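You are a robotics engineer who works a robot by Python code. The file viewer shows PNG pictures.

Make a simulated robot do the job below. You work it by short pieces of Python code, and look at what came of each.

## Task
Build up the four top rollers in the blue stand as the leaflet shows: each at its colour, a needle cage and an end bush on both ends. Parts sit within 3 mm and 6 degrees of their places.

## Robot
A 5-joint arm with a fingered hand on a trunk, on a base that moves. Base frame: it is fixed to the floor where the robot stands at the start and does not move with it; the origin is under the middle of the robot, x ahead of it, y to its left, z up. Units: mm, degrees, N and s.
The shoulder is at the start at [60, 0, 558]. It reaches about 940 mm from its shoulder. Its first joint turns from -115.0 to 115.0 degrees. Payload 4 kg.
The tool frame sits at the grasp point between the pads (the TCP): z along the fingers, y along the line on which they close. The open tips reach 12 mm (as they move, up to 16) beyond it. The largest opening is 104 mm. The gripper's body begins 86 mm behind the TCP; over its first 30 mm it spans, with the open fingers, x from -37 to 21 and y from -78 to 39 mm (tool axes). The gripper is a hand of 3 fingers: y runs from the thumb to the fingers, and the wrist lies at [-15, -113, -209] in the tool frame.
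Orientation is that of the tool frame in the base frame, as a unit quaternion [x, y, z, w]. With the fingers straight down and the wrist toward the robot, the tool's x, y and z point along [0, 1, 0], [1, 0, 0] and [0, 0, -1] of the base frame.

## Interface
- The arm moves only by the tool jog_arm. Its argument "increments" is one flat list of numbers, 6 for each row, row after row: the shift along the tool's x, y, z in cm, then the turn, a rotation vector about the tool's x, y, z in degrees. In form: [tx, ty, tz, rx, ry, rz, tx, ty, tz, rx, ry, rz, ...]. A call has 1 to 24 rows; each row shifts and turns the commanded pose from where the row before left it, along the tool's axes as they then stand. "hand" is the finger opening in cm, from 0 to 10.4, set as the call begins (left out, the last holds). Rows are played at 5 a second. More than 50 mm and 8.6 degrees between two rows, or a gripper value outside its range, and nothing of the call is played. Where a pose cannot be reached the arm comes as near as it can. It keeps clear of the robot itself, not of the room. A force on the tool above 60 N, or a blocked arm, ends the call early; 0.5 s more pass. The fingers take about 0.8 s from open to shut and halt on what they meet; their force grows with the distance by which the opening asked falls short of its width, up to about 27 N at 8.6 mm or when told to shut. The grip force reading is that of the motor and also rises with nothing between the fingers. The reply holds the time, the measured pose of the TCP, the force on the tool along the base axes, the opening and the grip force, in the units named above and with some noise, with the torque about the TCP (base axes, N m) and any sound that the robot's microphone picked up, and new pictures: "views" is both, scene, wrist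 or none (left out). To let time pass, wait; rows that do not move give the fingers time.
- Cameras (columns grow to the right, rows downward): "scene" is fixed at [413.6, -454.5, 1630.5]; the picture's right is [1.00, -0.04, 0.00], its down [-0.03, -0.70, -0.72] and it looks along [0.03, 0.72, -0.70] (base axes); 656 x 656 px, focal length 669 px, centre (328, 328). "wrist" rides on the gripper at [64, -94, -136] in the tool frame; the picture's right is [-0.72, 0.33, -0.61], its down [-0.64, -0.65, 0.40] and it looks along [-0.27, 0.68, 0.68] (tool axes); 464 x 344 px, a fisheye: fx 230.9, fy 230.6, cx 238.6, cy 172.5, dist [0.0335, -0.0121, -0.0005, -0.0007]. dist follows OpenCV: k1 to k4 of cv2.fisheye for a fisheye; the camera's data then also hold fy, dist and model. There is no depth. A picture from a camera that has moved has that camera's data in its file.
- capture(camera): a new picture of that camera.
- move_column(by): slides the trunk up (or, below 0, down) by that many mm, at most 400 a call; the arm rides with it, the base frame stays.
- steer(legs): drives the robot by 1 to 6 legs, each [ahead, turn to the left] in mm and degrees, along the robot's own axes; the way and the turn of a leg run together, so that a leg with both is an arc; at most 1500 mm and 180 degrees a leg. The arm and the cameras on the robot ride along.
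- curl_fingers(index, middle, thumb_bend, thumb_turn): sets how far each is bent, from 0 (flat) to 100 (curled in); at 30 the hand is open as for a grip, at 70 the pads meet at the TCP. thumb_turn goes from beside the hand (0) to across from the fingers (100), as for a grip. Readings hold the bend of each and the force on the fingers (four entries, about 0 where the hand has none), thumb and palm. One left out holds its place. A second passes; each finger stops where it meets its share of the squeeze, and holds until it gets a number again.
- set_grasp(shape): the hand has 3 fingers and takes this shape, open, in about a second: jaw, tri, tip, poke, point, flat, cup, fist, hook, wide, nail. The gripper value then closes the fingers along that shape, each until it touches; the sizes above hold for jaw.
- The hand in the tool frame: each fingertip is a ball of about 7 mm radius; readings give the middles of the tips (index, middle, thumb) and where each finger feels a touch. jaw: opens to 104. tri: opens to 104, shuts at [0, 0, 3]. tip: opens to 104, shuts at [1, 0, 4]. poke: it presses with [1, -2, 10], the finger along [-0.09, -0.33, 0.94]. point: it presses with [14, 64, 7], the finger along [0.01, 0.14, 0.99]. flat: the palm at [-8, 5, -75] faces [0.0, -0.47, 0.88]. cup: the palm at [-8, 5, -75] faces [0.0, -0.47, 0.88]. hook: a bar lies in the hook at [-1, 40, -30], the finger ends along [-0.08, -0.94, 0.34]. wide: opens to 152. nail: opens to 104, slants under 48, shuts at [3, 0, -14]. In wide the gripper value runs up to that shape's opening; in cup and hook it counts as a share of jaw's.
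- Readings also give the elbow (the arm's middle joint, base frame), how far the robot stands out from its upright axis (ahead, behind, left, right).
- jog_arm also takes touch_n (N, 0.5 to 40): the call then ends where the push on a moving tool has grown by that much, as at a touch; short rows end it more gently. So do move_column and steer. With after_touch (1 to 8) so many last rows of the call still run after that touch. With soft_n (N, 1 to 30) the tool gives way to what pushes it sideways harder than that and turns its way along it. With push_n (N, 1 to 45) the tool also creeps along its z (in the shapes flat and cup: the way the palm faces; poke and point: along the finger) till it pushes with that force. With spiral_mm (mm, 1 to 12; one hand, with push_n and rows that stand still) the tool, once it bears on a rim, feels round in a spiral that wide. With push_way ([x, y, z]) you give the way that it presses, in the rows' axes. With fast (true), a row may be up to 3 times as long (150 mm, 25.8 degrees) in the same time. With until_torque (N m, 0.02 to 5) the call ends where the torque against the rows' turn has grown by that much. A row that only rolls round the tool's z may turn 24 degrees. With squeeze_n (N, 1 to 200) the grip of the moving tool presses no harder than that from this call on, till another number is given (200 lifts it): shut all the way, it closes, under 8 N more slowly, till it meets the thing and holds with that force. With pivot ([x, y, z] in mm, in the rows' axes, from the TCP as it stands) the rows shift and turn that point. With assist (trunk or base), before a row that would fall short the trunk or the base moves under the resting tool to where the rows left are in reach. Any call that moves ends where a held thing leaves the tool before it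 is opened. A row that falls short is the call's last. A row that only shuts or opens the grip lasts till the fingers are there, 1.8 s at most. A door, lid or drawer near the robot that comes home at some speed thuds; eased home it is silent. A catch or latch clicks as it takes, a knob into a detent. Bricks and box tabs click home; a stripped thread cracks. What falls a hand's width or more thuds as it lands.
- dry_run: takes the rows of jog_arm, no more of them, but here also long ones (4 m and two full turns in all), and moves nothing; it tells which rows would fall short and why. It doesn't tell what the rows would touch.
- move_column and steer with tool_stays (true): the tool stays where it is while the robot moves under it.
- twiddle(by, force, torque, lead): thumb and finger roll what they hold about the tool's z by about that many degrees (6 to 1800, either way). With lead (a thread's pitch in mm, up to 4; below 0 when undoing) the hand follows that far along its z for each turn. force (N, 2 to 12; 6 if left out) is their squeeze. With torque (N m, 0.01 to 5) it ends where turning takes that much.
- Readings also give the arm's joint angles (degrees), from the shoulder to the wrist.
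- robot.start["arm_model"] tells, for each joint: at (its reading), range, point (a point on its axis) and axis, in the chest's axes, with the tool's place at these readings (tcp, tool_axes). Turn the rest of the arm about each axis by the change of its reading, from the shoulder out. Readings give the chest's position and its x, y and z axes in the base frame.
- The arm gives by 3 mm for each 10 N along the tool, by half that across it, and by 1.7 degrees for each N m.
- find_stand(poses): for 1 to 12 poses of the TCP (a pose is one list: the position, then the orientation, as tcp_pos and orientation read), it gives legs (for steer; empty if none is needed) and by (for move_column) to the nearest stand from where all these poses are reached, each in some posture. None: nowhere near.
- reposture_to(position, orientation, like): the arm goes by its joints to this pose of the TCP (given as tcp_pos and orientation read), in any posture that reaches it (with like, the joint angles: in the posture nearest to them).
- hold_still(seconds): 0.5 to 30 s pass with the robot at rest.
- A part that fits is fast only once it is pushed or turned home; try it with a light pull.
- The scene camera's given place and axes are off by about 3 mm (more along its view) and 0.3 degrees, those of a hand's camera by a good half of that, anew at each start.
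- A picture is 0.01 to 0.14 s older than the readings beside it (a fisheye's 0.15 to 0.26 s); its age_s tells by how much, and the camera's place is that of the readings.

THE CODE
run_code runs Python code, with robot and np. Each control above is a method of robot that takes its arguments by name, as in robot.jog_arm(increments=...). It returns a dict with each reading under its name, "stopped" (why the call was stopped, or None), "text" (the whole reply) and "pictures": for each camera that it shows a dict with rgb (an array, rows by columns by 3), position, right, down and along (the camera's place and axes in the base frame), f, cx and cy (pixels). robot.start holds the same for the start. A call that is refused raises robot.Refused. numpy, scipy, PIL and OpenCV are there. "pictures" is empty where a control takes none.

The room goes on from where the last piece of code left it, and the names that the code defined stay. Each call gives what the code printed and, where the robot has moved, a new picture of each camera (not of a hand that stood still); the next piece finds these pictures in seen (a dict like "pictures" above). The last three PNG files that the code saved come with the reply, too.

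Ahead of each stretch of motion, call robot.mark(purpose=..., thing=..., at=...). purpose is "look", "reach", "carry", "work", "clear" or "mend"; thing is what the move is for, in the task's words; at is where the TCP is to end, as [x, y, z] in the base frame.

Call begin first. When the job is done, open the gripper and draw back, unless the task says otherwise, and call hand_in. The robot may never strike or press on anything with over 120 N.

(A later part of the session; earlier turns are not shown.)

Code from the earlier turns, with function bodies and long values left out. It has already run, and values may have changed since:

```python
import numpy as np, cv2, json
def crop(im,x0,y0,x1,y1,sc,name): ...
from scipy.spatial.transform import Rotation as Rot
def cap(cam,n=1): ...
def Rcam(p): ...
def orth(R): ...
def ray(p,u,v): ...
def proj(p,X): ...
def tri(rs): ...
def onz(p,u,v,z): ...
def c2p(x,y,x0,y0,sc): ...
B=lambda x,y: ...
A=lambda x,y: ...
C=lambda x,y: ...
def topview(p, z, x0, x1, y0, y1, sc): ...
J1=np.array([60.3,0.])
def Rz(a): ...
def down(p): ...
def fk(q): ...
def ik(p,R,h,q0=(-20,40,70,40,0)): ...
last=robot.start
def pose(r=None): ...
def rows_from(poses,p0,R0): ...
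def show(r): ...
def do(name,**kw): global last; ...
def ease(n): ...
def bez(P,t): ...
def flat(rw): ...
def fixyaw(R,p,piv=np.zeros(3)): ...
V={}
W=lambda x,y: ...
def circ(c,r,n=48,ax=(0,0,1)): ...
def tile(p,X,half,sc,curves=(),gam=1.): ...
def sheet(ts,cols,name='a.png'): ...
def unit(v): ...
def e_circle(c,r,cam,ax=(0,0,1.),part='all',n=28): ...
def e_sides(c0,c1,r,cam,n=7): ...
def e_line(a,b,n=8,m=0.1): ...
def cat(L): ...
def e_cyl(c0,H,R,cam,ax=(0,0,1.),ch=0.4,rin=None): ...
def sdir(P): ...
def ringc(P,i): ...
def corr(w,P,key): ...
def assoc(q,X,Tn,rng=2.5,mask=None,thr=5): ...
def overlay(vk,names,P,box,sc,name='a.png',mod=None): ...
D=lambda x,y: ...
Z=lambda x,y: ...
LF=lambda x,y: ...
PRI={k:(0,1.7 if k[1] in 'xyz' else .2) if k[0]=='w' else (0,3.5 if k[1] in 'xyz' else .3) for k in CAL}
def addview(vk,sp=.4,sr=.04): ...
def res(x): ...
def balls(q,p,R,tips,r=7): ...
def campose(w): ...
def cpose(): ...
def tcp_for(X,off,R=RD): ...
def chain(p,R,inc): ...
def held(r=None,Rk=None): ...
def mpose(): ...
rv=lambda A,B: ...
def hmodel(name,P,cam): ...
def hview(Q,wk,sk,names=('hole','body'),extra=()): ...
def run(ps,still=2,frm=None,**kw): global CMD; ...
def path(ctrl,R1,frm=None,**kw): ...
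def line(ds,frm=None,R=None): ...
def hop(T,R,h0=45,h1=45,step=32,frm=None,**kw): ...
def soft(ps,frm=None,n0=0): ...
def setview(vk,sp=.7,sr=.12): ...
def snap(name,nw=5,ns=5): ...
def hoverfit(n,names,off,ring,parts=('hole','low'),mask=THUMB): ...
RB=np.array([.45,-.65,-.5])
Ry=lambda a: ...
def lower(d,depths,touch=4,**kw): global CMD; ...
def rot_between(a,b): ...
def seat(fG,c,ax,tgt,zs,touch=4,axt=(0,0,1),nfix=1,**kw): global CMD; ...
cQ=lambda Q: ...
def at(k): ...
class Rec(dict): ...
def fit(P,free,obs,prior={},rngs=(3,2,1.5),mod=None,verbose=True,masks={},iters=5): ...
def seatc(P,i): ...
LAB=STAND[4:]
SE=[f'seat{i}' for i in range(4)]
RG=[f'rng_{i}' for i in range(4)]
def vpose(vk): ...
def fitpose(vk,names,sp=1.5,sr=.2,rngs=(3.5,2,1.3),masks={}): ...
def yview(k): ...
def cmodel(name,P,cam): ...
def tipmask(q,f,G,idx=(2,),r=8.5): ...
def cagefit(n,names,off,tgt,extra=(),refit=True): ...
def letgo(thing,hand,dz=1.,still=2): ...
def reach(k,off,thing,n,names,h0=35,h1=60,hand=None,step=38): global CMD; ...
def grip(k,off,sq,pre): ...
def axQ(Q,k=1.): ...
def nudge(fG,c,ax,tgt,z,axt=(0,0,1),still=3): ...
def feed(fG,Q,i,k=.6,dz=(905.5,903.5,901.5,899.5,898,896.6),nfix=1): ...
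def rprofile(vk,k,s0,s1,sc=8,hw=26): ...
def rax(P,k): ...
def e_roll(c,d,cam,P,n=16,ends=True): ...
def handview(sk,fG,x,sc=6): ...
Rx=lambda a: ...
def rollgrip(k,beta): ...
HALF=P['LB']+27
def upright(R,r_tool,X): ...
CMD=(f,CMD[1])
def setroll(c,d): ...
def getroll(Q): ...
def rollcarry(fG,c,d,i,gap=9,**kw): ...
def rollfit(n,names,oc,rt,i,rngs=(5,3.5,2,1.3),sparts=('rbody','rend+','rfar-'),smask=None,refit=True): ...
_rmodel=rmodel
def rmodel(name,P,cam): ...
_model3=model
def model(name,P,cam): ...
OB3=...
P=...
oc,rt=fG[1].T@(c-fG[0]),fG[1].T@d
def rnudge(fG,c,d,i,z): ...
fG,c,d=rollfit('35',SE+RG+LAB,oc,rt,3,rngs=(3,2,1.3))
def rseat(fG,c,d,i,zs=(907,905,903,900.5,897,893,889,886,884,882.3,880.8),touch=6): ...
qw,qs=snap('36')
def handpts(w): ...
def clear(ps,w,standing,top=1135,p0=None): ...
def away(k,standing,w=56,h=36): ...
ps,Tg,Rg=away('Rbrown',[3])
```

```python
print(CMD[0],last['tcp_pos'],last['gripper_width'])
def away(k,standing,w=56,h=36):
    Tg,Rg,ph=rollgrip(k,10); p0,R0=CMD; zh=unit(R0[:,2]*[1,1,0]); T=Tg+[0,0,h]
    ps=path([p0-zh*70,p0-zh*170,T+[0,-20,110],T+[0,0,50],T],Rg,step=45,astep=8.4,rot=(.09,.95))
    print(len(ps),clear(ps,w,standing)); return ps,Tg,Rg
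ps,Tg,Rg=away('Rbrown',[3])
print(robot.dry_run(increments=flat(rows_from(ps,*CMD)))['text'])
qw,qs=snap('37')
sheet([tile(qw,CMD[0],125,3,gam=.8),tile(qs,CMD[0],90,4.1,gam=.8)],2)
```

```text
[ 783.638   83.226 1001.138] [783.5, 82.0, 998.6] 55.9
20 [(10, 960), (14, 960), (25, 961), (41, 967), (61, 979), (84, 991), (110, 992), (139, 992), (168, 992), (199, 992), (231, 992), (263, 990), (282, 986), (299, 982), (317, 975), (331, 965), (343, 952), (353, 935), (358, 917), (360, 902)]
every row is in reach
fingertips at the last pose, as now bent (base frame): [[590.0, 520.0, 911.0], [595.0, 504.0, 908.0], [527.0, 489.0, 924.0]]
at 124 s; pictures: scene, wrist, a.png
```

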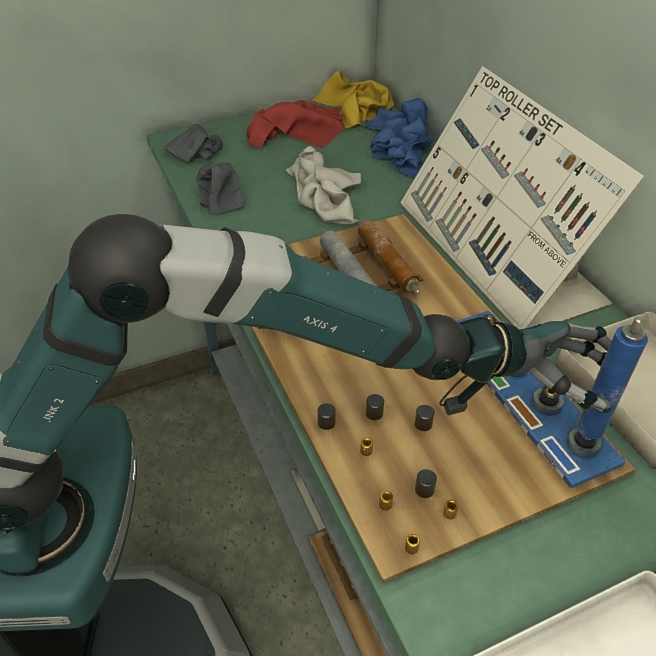

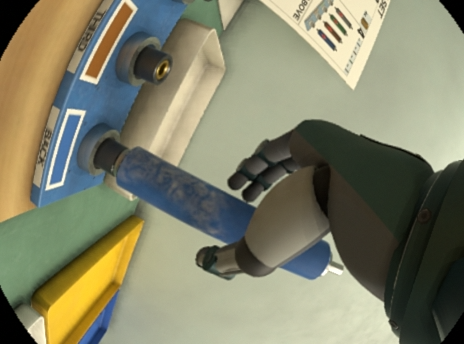

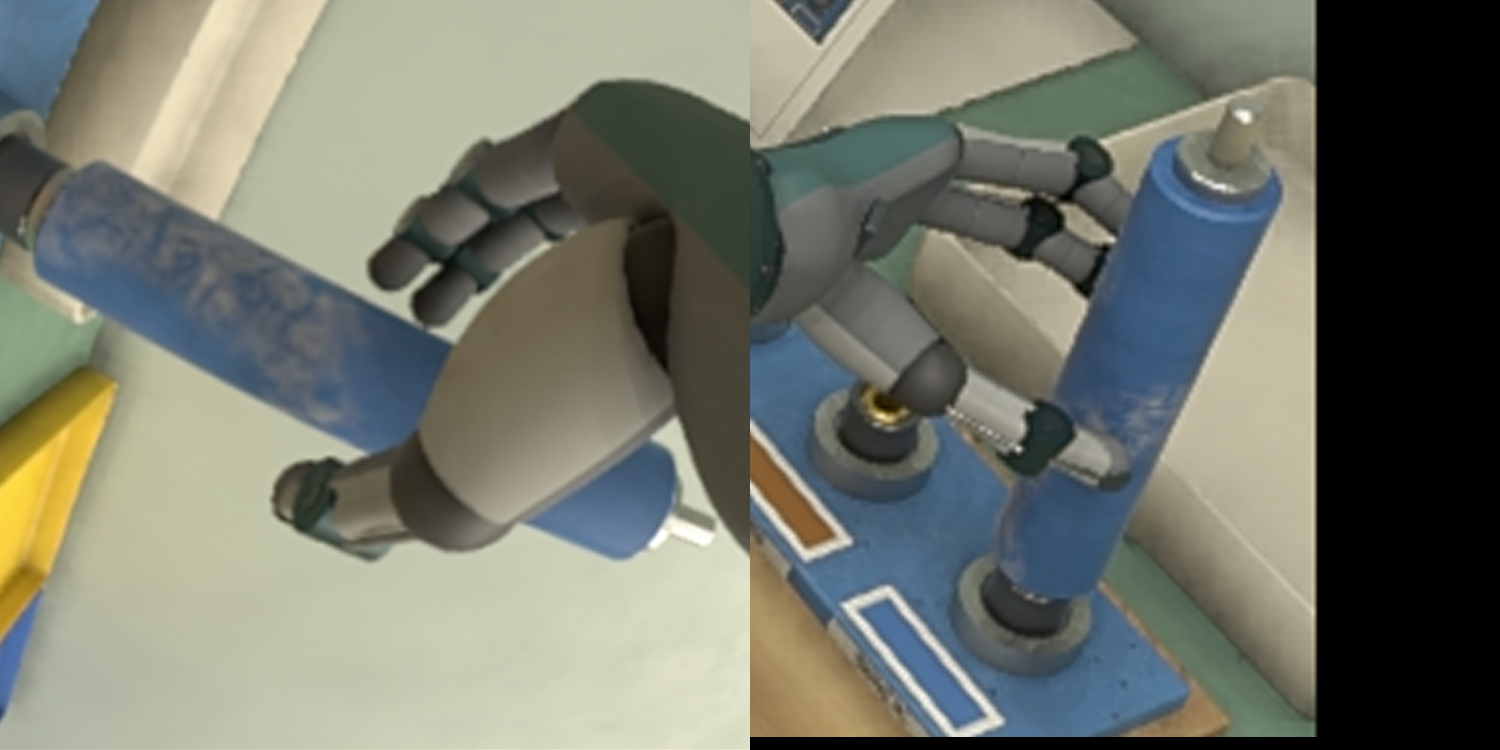

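```python
robot.mark(purpose='reach',thing='brown top roller',at=Tg.tolist())
run(ps,still=3)
qw,qs=snap('38'); f,G=fitpose('w38',['Rgreen','Rgrey','Rbrown'],sp=2.5,rngs=(6,4,2,1.3)); print('fit-cmd',f-CMD[0],rv(G,CMD[1]),'read-fit',pose()[0]-f)
overlay('w38',['Rgreen','Rgrey','Rbrown'],P,(0,0,464,344),3,'a.png')
```

```text
t 128.9 p [560.0, 502.6, 919.9] F [-0.3, -0.4, 0.7] M [0.0, 0.02, 0.05] w 56.1 0.1 ff [0.1, 0.1, 0.0, 0.0, 0.1, 0.0] stop None
  cmd [558.261 502.517 922.414] read-cmd [ 1.739  0.083 -2.514] [-0.195  0.149 -0.239] cam-cmd [ 1.874 -1.835 -1.304]
  > mean force: [0.1, 0.1, -0.2]
{'w38': (67, 0.31)}
fit-cmd [ 2.655 -0.637 -0.585] [-0.055 -0.052 -0.044] read-fit [-0.915  0.72  -1.929]
at 129 s; pictures: scene, wrist, a.png
```

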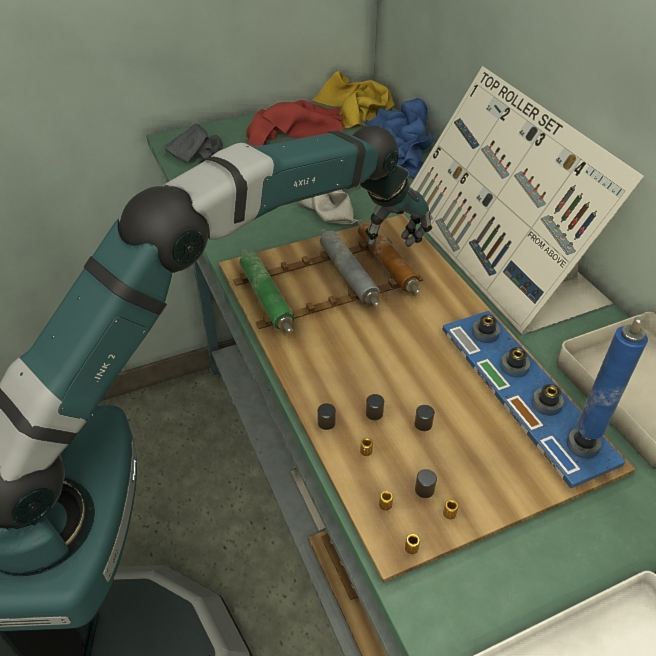

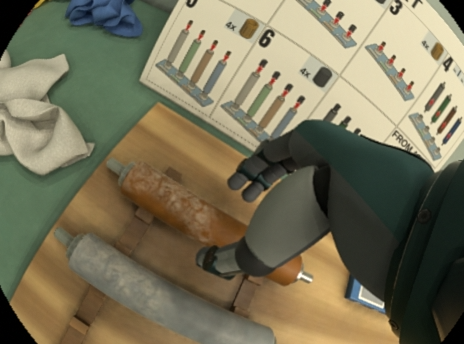

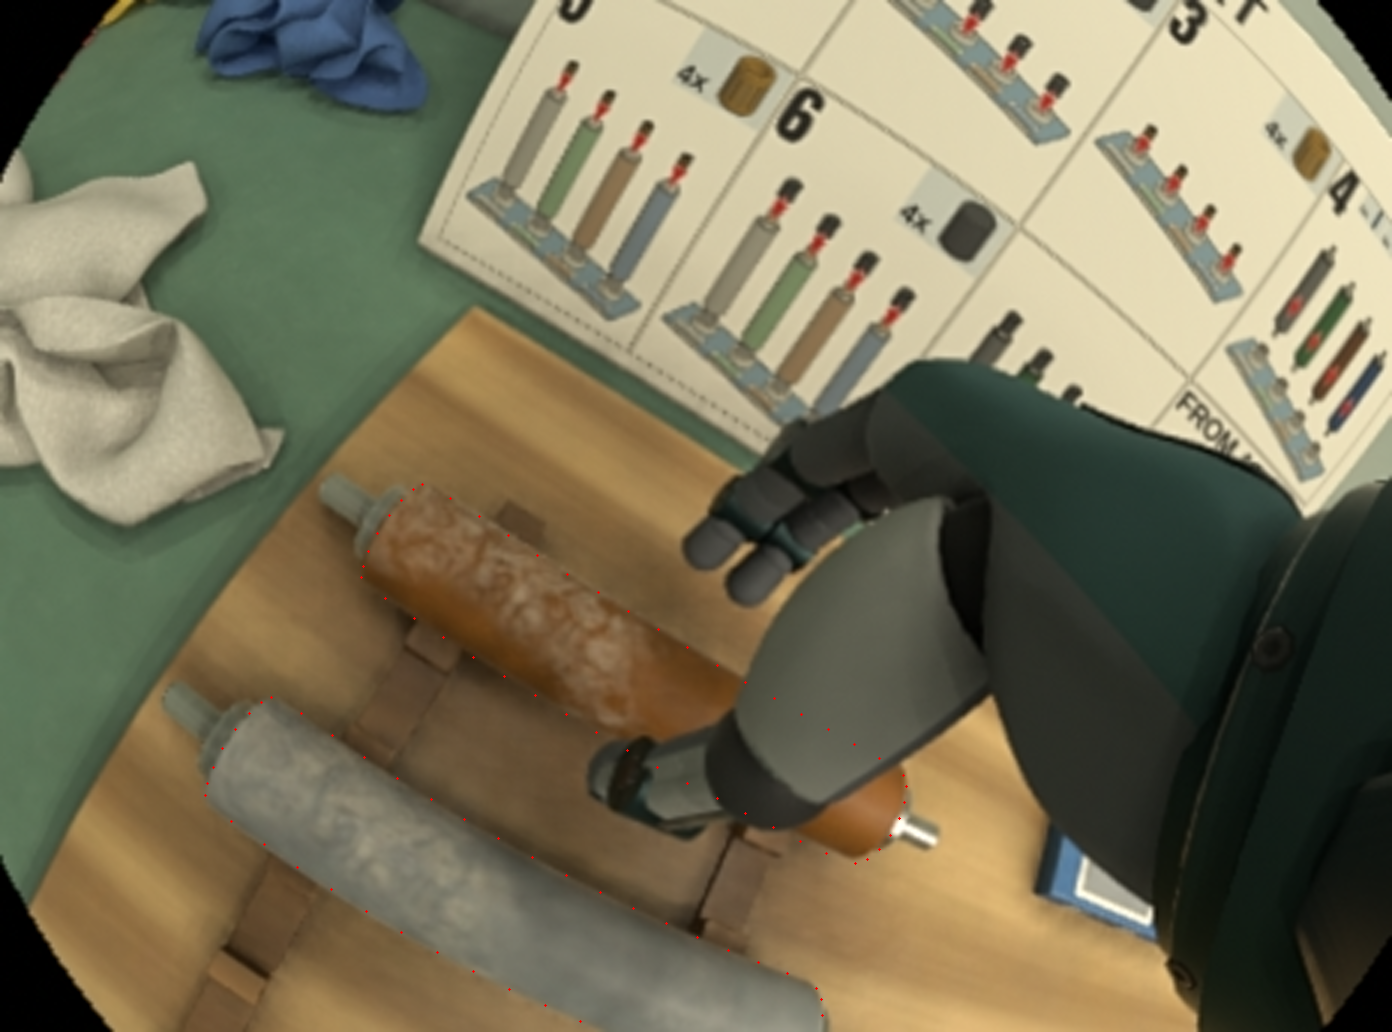

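```python
P['LB']=87.2
def rdown(k,n,names):
    global CMD,f,G
    CMD=((f+pose()[0]-RB)/2*.6+f*.4,CMD[1]); d=Tg-CMD[0]; print(d)
    run(line([[d[0],d[1],-4],[d[0],d[1],-12],[d[0],d[1],-20],[d[0],d[1],-27],[d[0],d[1],d[2]+2.5],d],R=Rg),still=3,hand=5.0)
    qw,qs=snap(n); f,G=fitpose('w'+n,names,rngs=(5,3,2,1.3)); print('fit-cmd',f-CMD[0],rv(G,CMD[1]),'read-fit',pose()[0]-f,'roller in tool',G.T@(rax(P,k)[0]-f))
    q=corr(V['w'+n],P,'w'+n)
    sheet([tile(q,f,125,3,[model(m,P,q['position'])[0] for m in names],gam=.7),tile(qs,f,47,8,gam=.7)],2)
rdown('Rbrown','39',['Rgrey','Rbrown'])
```

```text
[ -2.245   0.226 -34.986]
t 130.8 p [558.6, 501.1, 885.5] F [-0.8, -1.1, 0.1] M [0.0, -0.03, 0.0] w 49.5 0.1 ff [0.1, 0.0, 0.1, 0.0, 0.0, 0.0] stop None
  cmd [558.261 502.517 886.414] read-cmd [ 0.339 -1.417 -0.914] [-0.179  0.15  -0.146] cam-cmd [-0.775 -0.53  -2.194]
  > mean force: [0.27, 0.01, -0.02]
{'w39': (63, 0.4)}
fit-cmd [ 0.949 -1.011 -1.185] [-0.058 -0.019 -0.133] read-fit [-0.61  -0.407  0.271] roller in tool [ 0.497 -0.418  1.443]
at 131 s; pictures: scene, wrist, a.png
```

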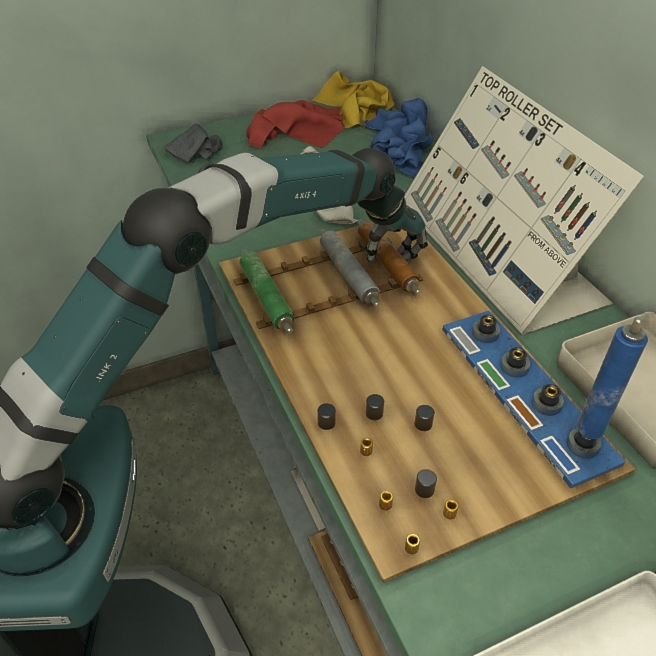

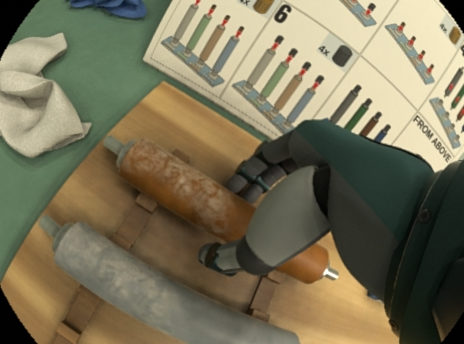

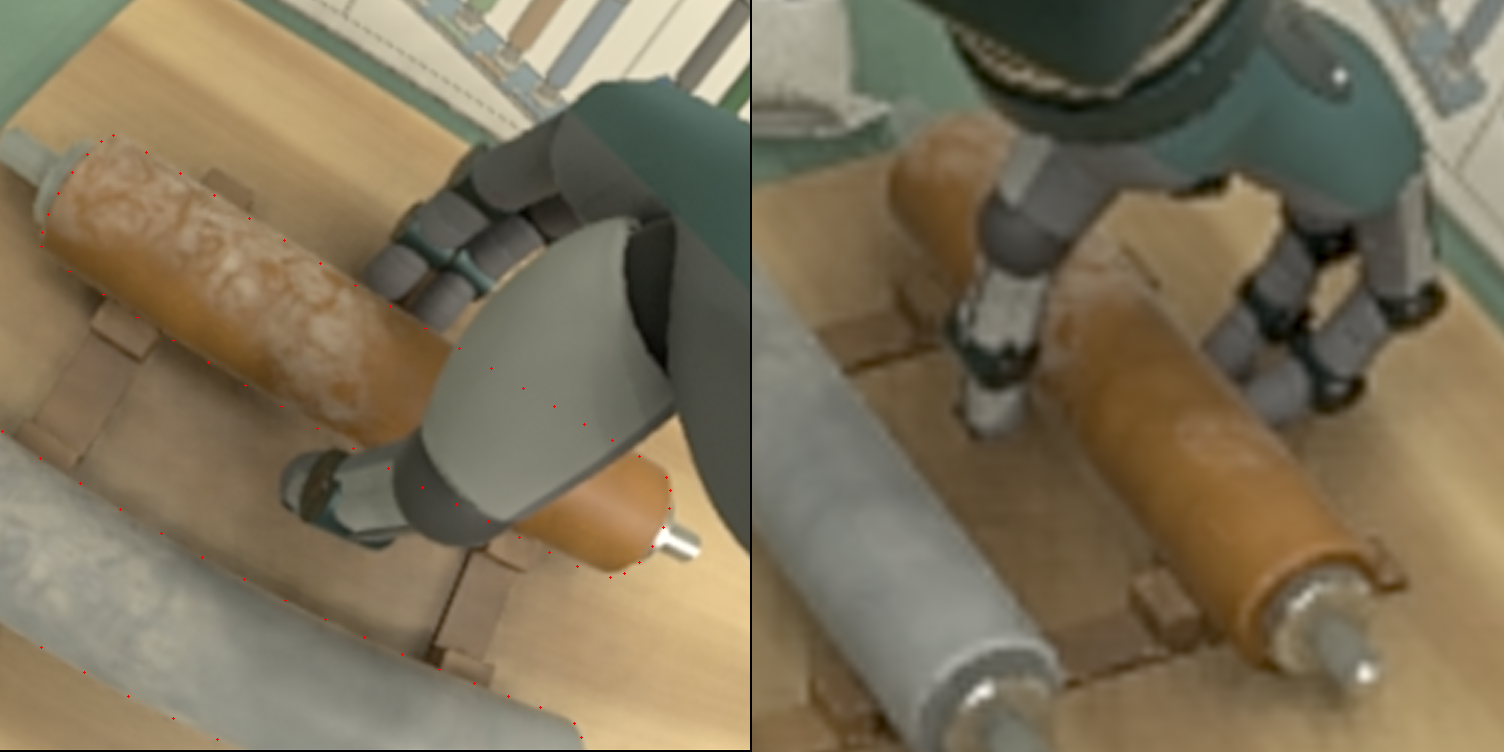

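```python
CMD=(f,CMD[1])
r=run([],still=5,hand=0,squeeze_n=200); print(last['fingertips'])
def rollcarry(k,i,gap=12,step=45,astep=8.4,rot=(0.05,.9)):
    f,G=CMD; rt0=G.T@rax(P,k)[1]; rt=unit(Ry(-2)@rt0+[0,-.025,0]); oc=G.T@(rax(P,k)[0]-f)+[2.,-.3,1.]
    R1=rot_between(G@rt,[0,0,-1])@G; T,R=tcp_for(seatc(P,i)+[0,0,HALF+gap],oc,R1)
    rad=unit(np.r_[T[:2]-J1,0]); lf=np.array([-rad[1],rad[0],0])
    ps=path([f+[0,0,90],f+[0,0,170],(f+T)/2*[1,1,0]+[0,0,1075]-rad*30,T-rad*45+lf*15+[0,0,40],T+[0,0,30],T],R,step=step,astep=astep,rot=rot)
    q=ik(f,G,958)[0]; cl=clear(ps,36,range(i+1,4))
    for (p,Rk),c_ in zip(ps,cl):
        cc=p+Rk@oc; dd=Rk@rt; q,e=ik(p,Rk,958,q)
        dist=[min(np.linalg.norm((cc+s*dd-seatc(P,j))[:2]) for s in np.linspace(-HALF,HALF,9)) for j in range(i+1,4)]
        print(p.round(),'tip',(cc+HALF*dd).round(),'low',round(cc[2]+P['LB']*dd[2]-18*np.sqrt(1-min(1,dd[2]**2))),q.round(),round(e,1),np.round(dist),c_)
    print(len(ps),robot.dry_run(increments=flat(rows_from(ps,*CMD)))['text'].split('\n')[0]); return ps,oc,rt
ps,oc,rt=rollcarry('Rbrown',2)
```

```text
t 133.0 p [558.7, 501.3, 885.0] F [0.6, 1.8, 0.4] M [0.03, -0.02, 0.03] w 27.0 26.4 ff [17.1, 8.9, 0.1, 0.0, 23.8, 0.0] stop None
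  cmd [559.21  501.507 885.229] read-cmd [-0.51  -0.207 -0.229] [-0.179  0.15  -0.146] cam-cmd [-1.678  0.671 -1.446]
  > mean force: [0.78, 0.85, -0.04]
  > touch: [[4.8, 17.1, 4.1], [-10.5, 17.1, 2.7], [-0.4, -17.8, 1.3]]
[[4.2, 21.5, 4.2], [-11.1, 20.5, 3.8], [0.0, -23.2, 2.7]]
[559. 501. 898.] tip [513. 610. 893.] low 876 [-43.  44.  62.  44.  27.] 0.0 [365.] (359, 871)
[559. 501. 914.] tip [510. 608. 908.] low 891 [-43.  43.  61.  47.  25.] 0.0 [364.] (359, 886)
[560. 499. 933.] tip [499. 599. 919.] low 904 [-43.  43.  59.  49.  18.] 0.0 [362.] (360, 903)
[562. 495. 953.] tip [490. 586. 931.] low 918 [-43.  41.  57.  50.  10.] 0.0 [360.] (362, 924)
[566. 486. 974.] tip [486. 567. 943.] low 933 [-43.  39.  58.  50.   1.] 0.0 [355.] (361, 946)
[571. 471. 993.] tip [486. 543. 953.] low 945 [-42.  37.  60.  48.  -7.] 0.0 [347.] (355, 967)
[ 579.  453. 1010.] tip [492. 515. 960.] low 955 [-41.  33.  63.  45. -15.] 0.0 [334.] (347, 986)
[ 588.  431. 1024.] tip [502. 485. 963.] low 962 [-39.  29.  68.  41. -23.] 0.0 [318.] (334, 1002)
[ 599.  408. 1035.] tip [516. 454. 965.] low 966 [-38.  26.  73.  36. -30.] 0.0 [299.] (318, 1015)
[ 610.  383. 1043.] tip [533. 424. 964.] low 969 [-36.  22.  78.  31. -36.] 0.0 [279.] (302, 1025)
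[ 622.  357. 1050.] tip [552. 393. 962.] low 971 [-34.  19.  83.  25. -42.] 0.0 [257.] (278, 1033)
[ 635.  332. 1056.] tip [574. 363. 960.] low 971 [-31.  17.  88.  19. -48.] 0.0 [236.] (249, 1039)
[ 648.  307. 1060.] tip [596. 334. 957.] low 972 [-29.  15.  92.  13. -54.] 0.0 [214.] (220, 1044)
[ 661.  282. 1063.] tip [619. 305. 955.] low 972 [-27.  14.  95.   7. -59.] 0.0 [194.] (192, 1048)
[ 674.  258. 1064.] tip [642. 277. 952.] low 972 [-25.  14.  98.   1. -64.] 0.0 [175.] (165, 1051)
[ 688.  236. 1065.] tip [665. 249. 950.] low 973 [-23.  14. 100.  -5. -68.] 0.0 [157.] (139, 1044)
[ 701.  215. 1065.] tip [688. 224. 948.] low 972 [-21.  15. 102. -10. -73.] 0.0 [140.] (114, 1032)
[ 714.  196. 1063.] tip [709. 200. 945.] low 972 [-19.  16. 102. -15. -77.] 0.0 [126.] (91, 1020)
[ 727.  180. 1060.] tip [729. 179. 942.] low 970 [-18.  17. 102. -19. -80.] 0.0 [112.] (71, 1010)
[ 740.  167. 1055.] tip [741. 166. 937.] low 965 [-16.  19. 101. -19. -80.] 0.0 [95.] (54, 1005)
[ 750.  159. 1047.] tip [752. 158. 929.] low 956 [-16.  21. 100. -20. -80.] 0.0 [83.] (41, 996)
[ 754.  158. 1034.] tip [756. 156. 917.] low 944 [-15.  22. 100. -21. -80.] 0.0 [80.] (37, 984)
22 every row is in reach
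at 133 s; pictures: scene, wrist
```

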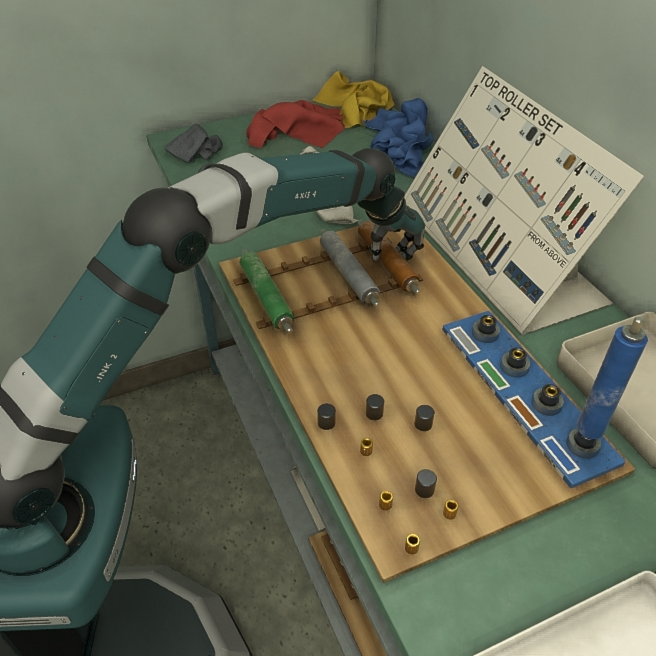

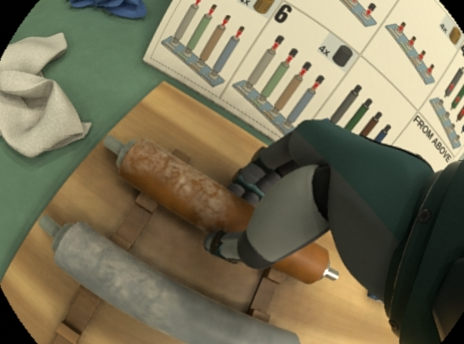

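```python
robot.mark(purpose='carry',thing='brown top roller into the brown place',at=(ps[-1][0]-[0,0,33]).tolist())
r=run(ps,still=0); r=run([],still=2); print(last['fingertips'])
def rollfit(n,names,oc,rt,i,rngs=(6,4,2.5,1.5),sparts=('rbody','rend+','rfar-'),smask=None,refit=True):
    f,G=fitpose('w'+n,names,sp=2.5,rngs=(5,3.5,2,1.3)) if refit else vpose('w'+n); print('fit-cmd',f-CMD[0],rv(G,CMD[1]),'read-fit',pose()[0]-f)
    setroll(f+G@oc,G@rt)
    ob={'w'+n:['rbody','rend+','rend-'],'s'+n:list(sparts)}; mk={'s'+n:smask} if smask else {}
    Q,sd=fit(P,['hx','hy','hz','ha','hb'],ob,mod=rmodel,rngs=rngs,masks=mk,verbose=False)
    Q,sd=fit(Q,['hx','hy','hz','ha','hb','LB','RR'],ob,{'LB':(87.2,.5),'RR':(18,.5)},mod=rmodel,rngs=(2,1.5),masks=mk,verbose=False)
    ob['w'+n]=ob['w'+n]+['pinw']
    Q,sd=fit(Q,['hx','hy','hz','ha','hb','LB','RR'],ob,{'LB':(87.2,.5),'RR':(18,.5)},mod=rmodel,rngs=(1.5,1.2),masks=mk)
    c,d=getroll(Q); tip=c+HALF*d
    print('LB,RR',round(Q['LB'],2),round(Q['RR'],2),'in tool',G.T@(c-f),G.T@d,'was',oc,rt); print('tilt deg',np.degrees(-d[:2]),'tip',tip,'target-tip',seatc(P,i)-tip)
    ts=[]
    for k,h in(('w'+n,125),('s'+n,90)):
        q=corr(V[k],Q,k); ts.append(tile(q,c+d*10,h,375/h,[rmodel(m,Q,q['position'])[0] for m in ['rbody','rend+','rend-','pin+','pin-']],gam=.8))
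    sheet(ts,2,'a.png'); ts=[]
    for k,h in(('w'+n,32),('s'+n,24)):
        q=corr(V[k],Q,k); ts.append(tile(q,tip,h,384/h,[rmodel(m,Q,q['position'])[0] for m in ['rend+','pin+',f'seat{i}']],gam=.7))
    sheet(ts,2,'b.png')
    return (f,G),c,d
qw,qs=snap('40')
fG,c,d=rollfit('40',SE[:3]+RG+LAB,oc,rt,2)
```

```text
t 138.5 p [752.0, 155.9, 1033.7] F [-0.5, 0.1, -7.6] M [0.0, 0.02, -0.03] w 26.3 27.4 ff [16.4, 8.9, 0.0, 0.1, 25.4, 0.2] stop None
  cmd [ 754.207  157.564 1034.433] read-cmd [-2.207 -1.664 -0.733] [-0.118  0.277 -0.034] cam-cmd [-2.14  -1.874 -0.374]
  > touch: [[8.5, 16.8, 4.0], [-10.1, 15.8, 1.9], [0.6, -19.3, 1.7]]
t 138.9 p [752.2, 155.9, 1033.6] F [0.4, 0.5, -7.6] M [0.02, 0.02, 0.01] w 26.3 27.5 ff [16.4, 8.9, 0.0, 0.0, 25.4, 0.0] stop None
  cmd [ 754.207  157.564 1034.433] read-cmd [-2.007 -1.664 -0.833] [-0.118  0.277 -0.034] cam-cmd [-1.934 -1.773 -0.41 ]
  > mean force: [-0.16, -0.03, -7.91]
  > touch: [[8.2, 17.3, 4.1], [-9.8, 15.4, 2.2], [1.1, -18.9, 1.9]]
[[8.2, 20.5, 3.7], [-10.1, 21.2, 4.0], [0.9, -22.6, 3.4]]
{'w40': (212, 0.17)}
fit-cmd [-2.58   0.816  0.385] [ 0.108  0.01  -0.04 ] read-fit [ 0.573 -2.48  -1.218]
{'w40': (82, 0.08), 's40': (90, 0.2)}
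LB,RR 87.17 17.69 in tool [ 2.739 -0.506  0.765] [ 0.961 -0.019  0.274] was [ 2.497 -0.716  2.443] [ 0.965 -0.025  0.261]
tilt deg [-0.859 -0.106] tip [753.202 158.189 917.122] target-tip [  2.33   -1.877 -12.607]
at 139 s; pictures: scene, wrist, a.png, b.png
```

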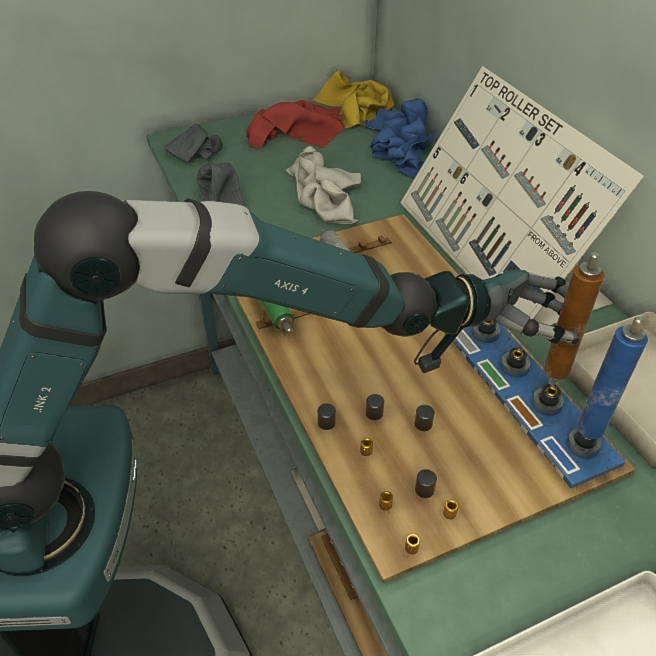

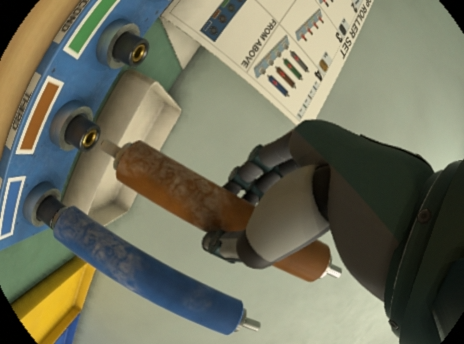

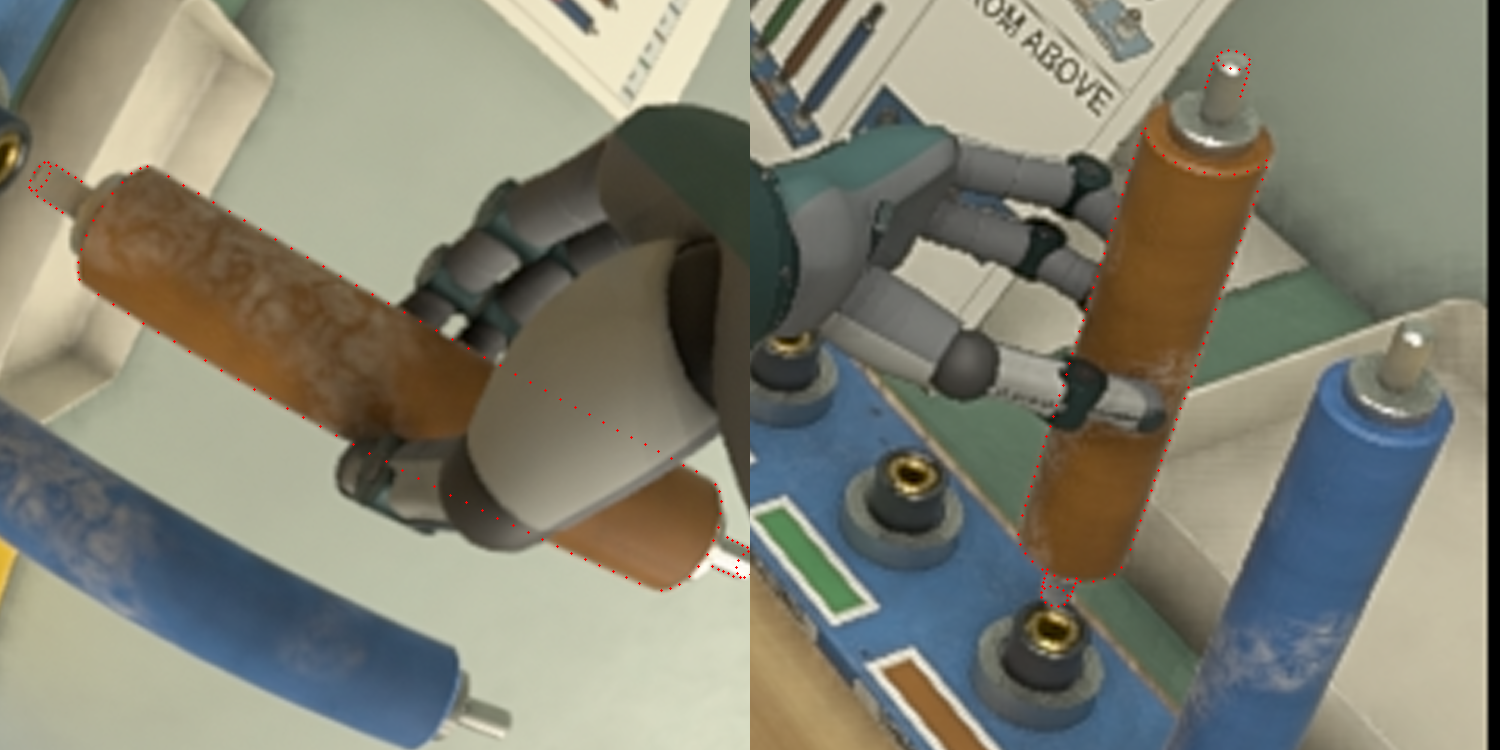

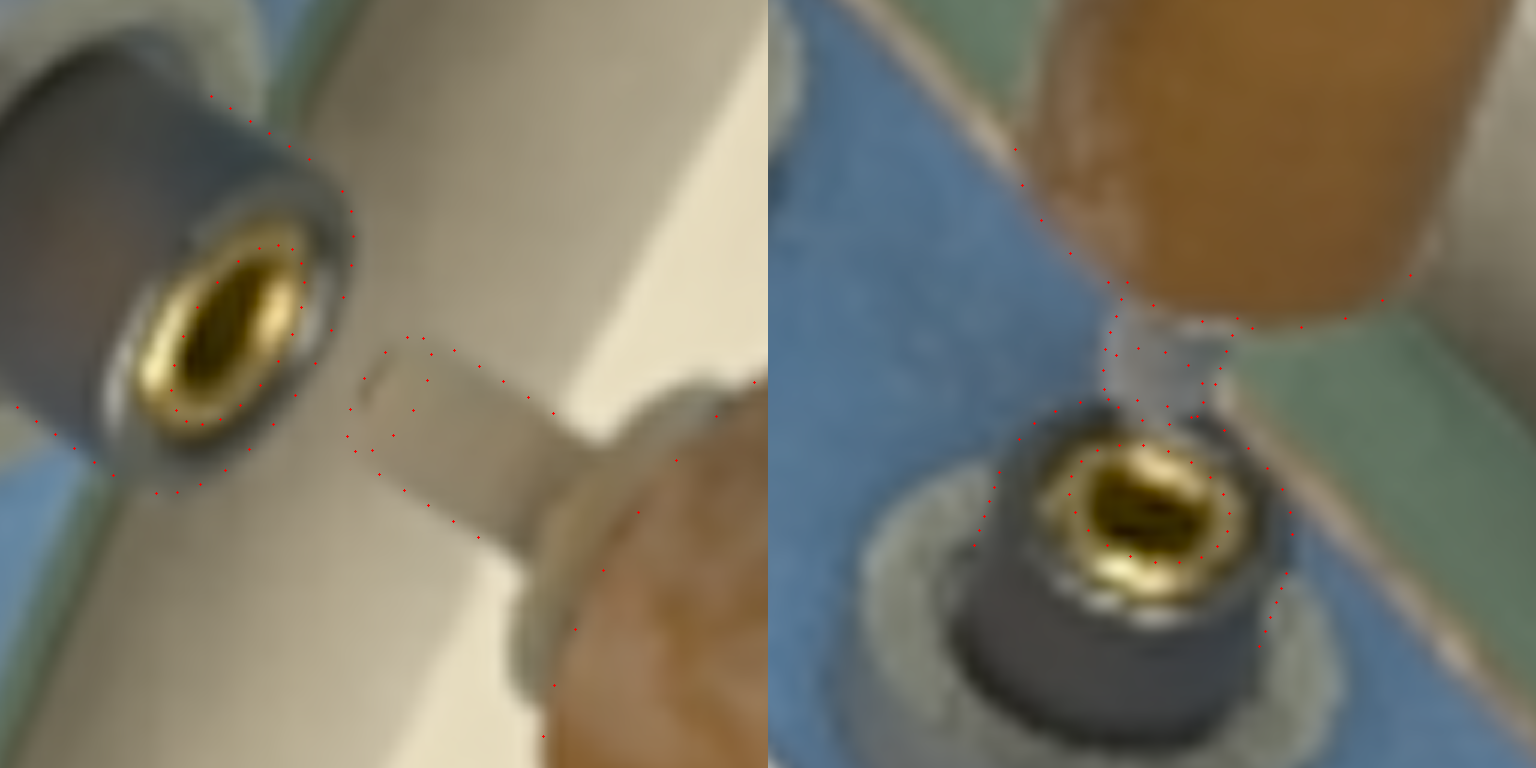

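```python
oc,rt=fG[1].T@(c-fG[0]),fG[1].T@d
rnudge(fG,c,d,2,908)
qw,qs=snap('41')
fG,c,d=rollfit('41',SE[:3]+RG+LAB,oc,rt,2,rngs=(3,2))
```

```text
t 140.5 p [755.3, 155.7, 1025.0] F [-0.2, 0.4, -8.9] M [-0.01, -0.01, 0.01] w 26.3 27.0 ff [16.6, 8.7, 0.1, 0.0, 25.5, 0.0] stop None
  cmd [ 755.723  156.721 1025.705] read-cmd [-0.423 -1.021 -0.705] [-0.288 -0.042 -0.098] cam-cmd [ 0.851 -1.086 -0.369]
  > mean force: [0.01, -0.05, -8.37]
  > touch: [[8.2, 16.8, 4.2], [-10.3, 16.3, 2.2], [1.0, -19.0, 1.7]]
{'w41': (215, 0.17)}
fit-cmd [-0.159  0.881  0.943] [ 0.056 -0.11  -0.031] read-fit [-0.264 -1.902 -1.648]
{'w41': (82, 0.08), 's41': (91, 0.21)}
LB,RR 87.03 17.68 in tool [ 3.025 -0.664  0.539] [ 0.961 -0.019  0.277] was [ 2.739 -0.506  0.765] [ 0.961 -0.019  0.274]
tilt deg [-0.288 -0.01 ] tip [755.623 157.19  908.728] target-tip [-0.091 -0.878 -4.212]
at 141 s; pictures: scene, wrist, a.png, b.png
```

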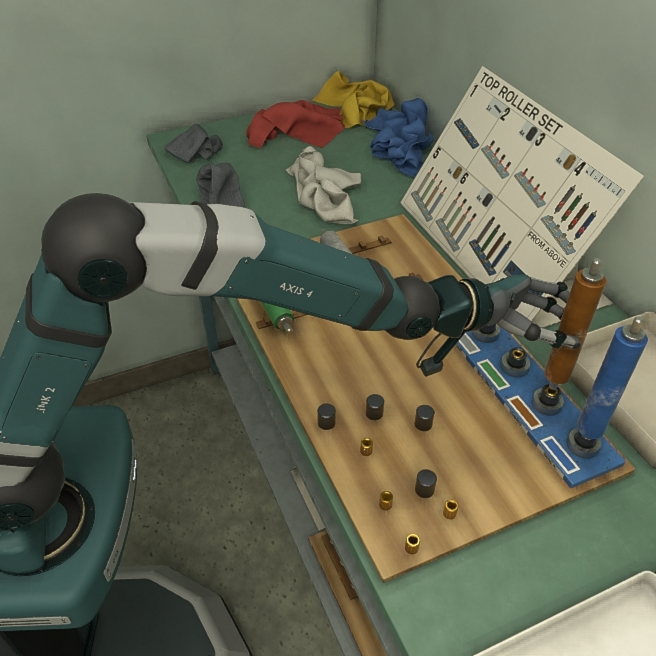

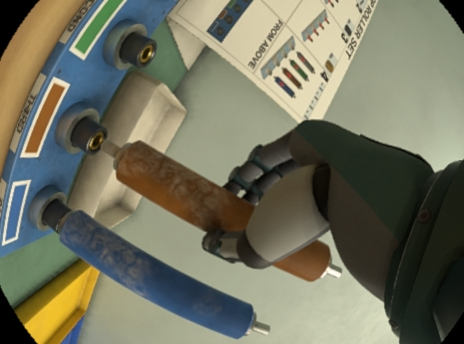

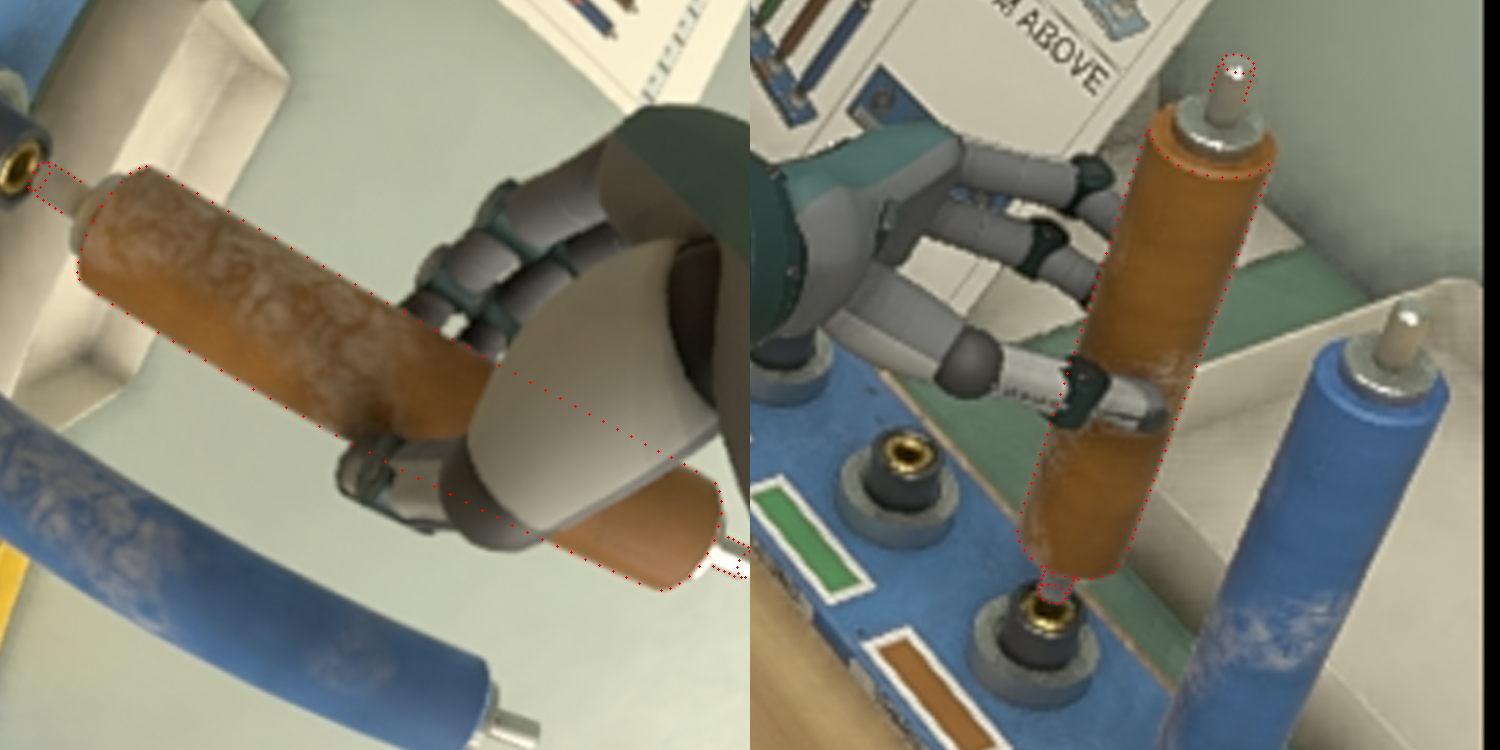

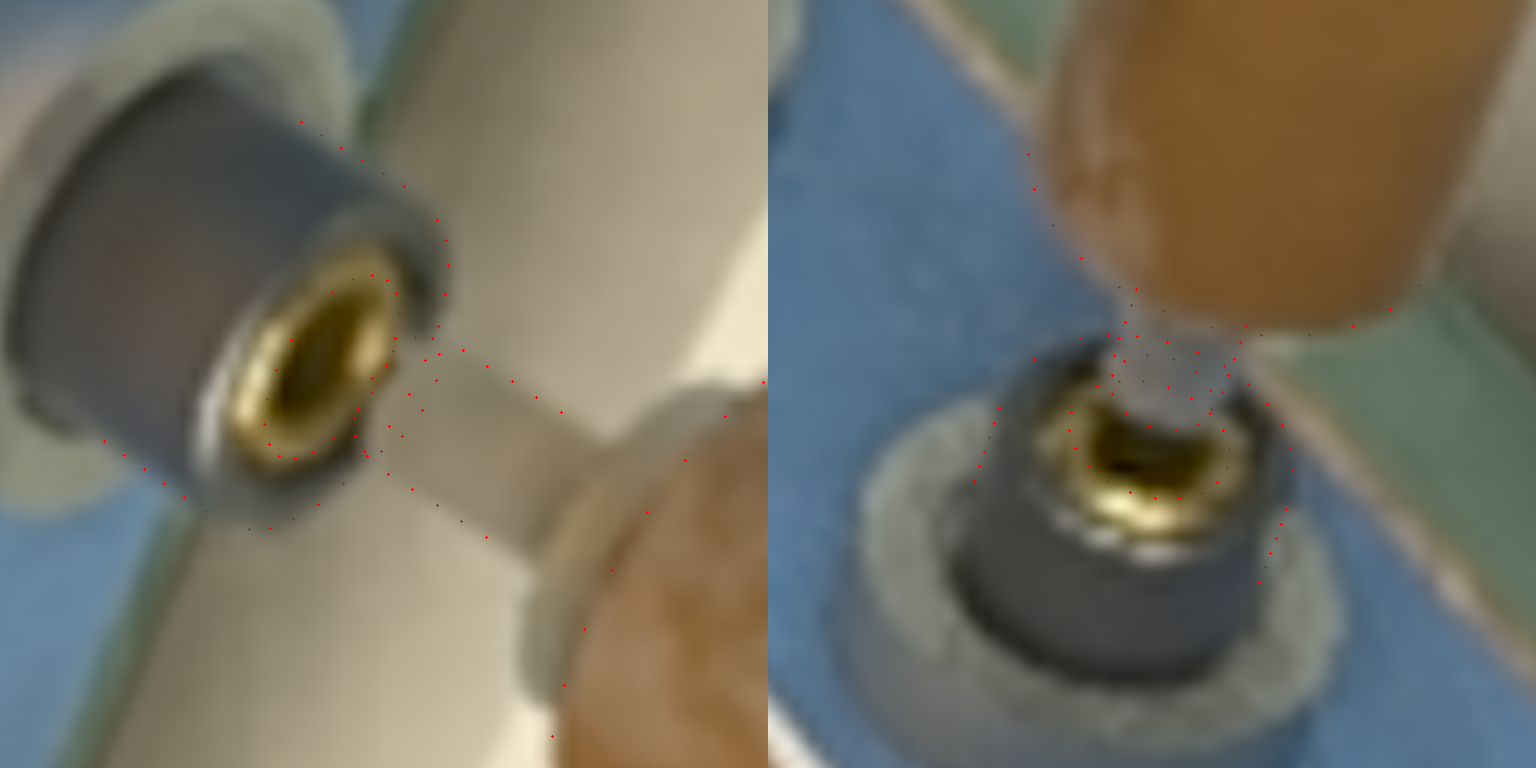

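```python
r=rseat(fG,c,d,2)
qw,qs=snap('42')
sheet([tile(qw,seatc(P,2),40,9,gam=.7),tile(qs,seatc(P,2),30,12,gam=.7)],2)
```

```text
t 142.9 p [755.7, 154.8, 999.3] F [-0.2, -0.8, -7.0] M [-0.1, 0.02, -0.03] w 26.4 26.9 ff [16.2, 8.9, 0.1, 0.1, 25.6, 0.0] stop None
  cmd [756.066 156.745 998.719] read-cmd [-0.366 -1.945  0.581] [-0.206  0.409 -0.046] cam-cmd [ 1.269 -2.219  1.452]
  > touch: [[6.9, 17.5, 4.1], [-10.4, 16.1, 2.1], [0.8, -19.7, 2.6]]
  held point now at z 883.0
at 143 s; pictures: scene, wrist, a.png
```

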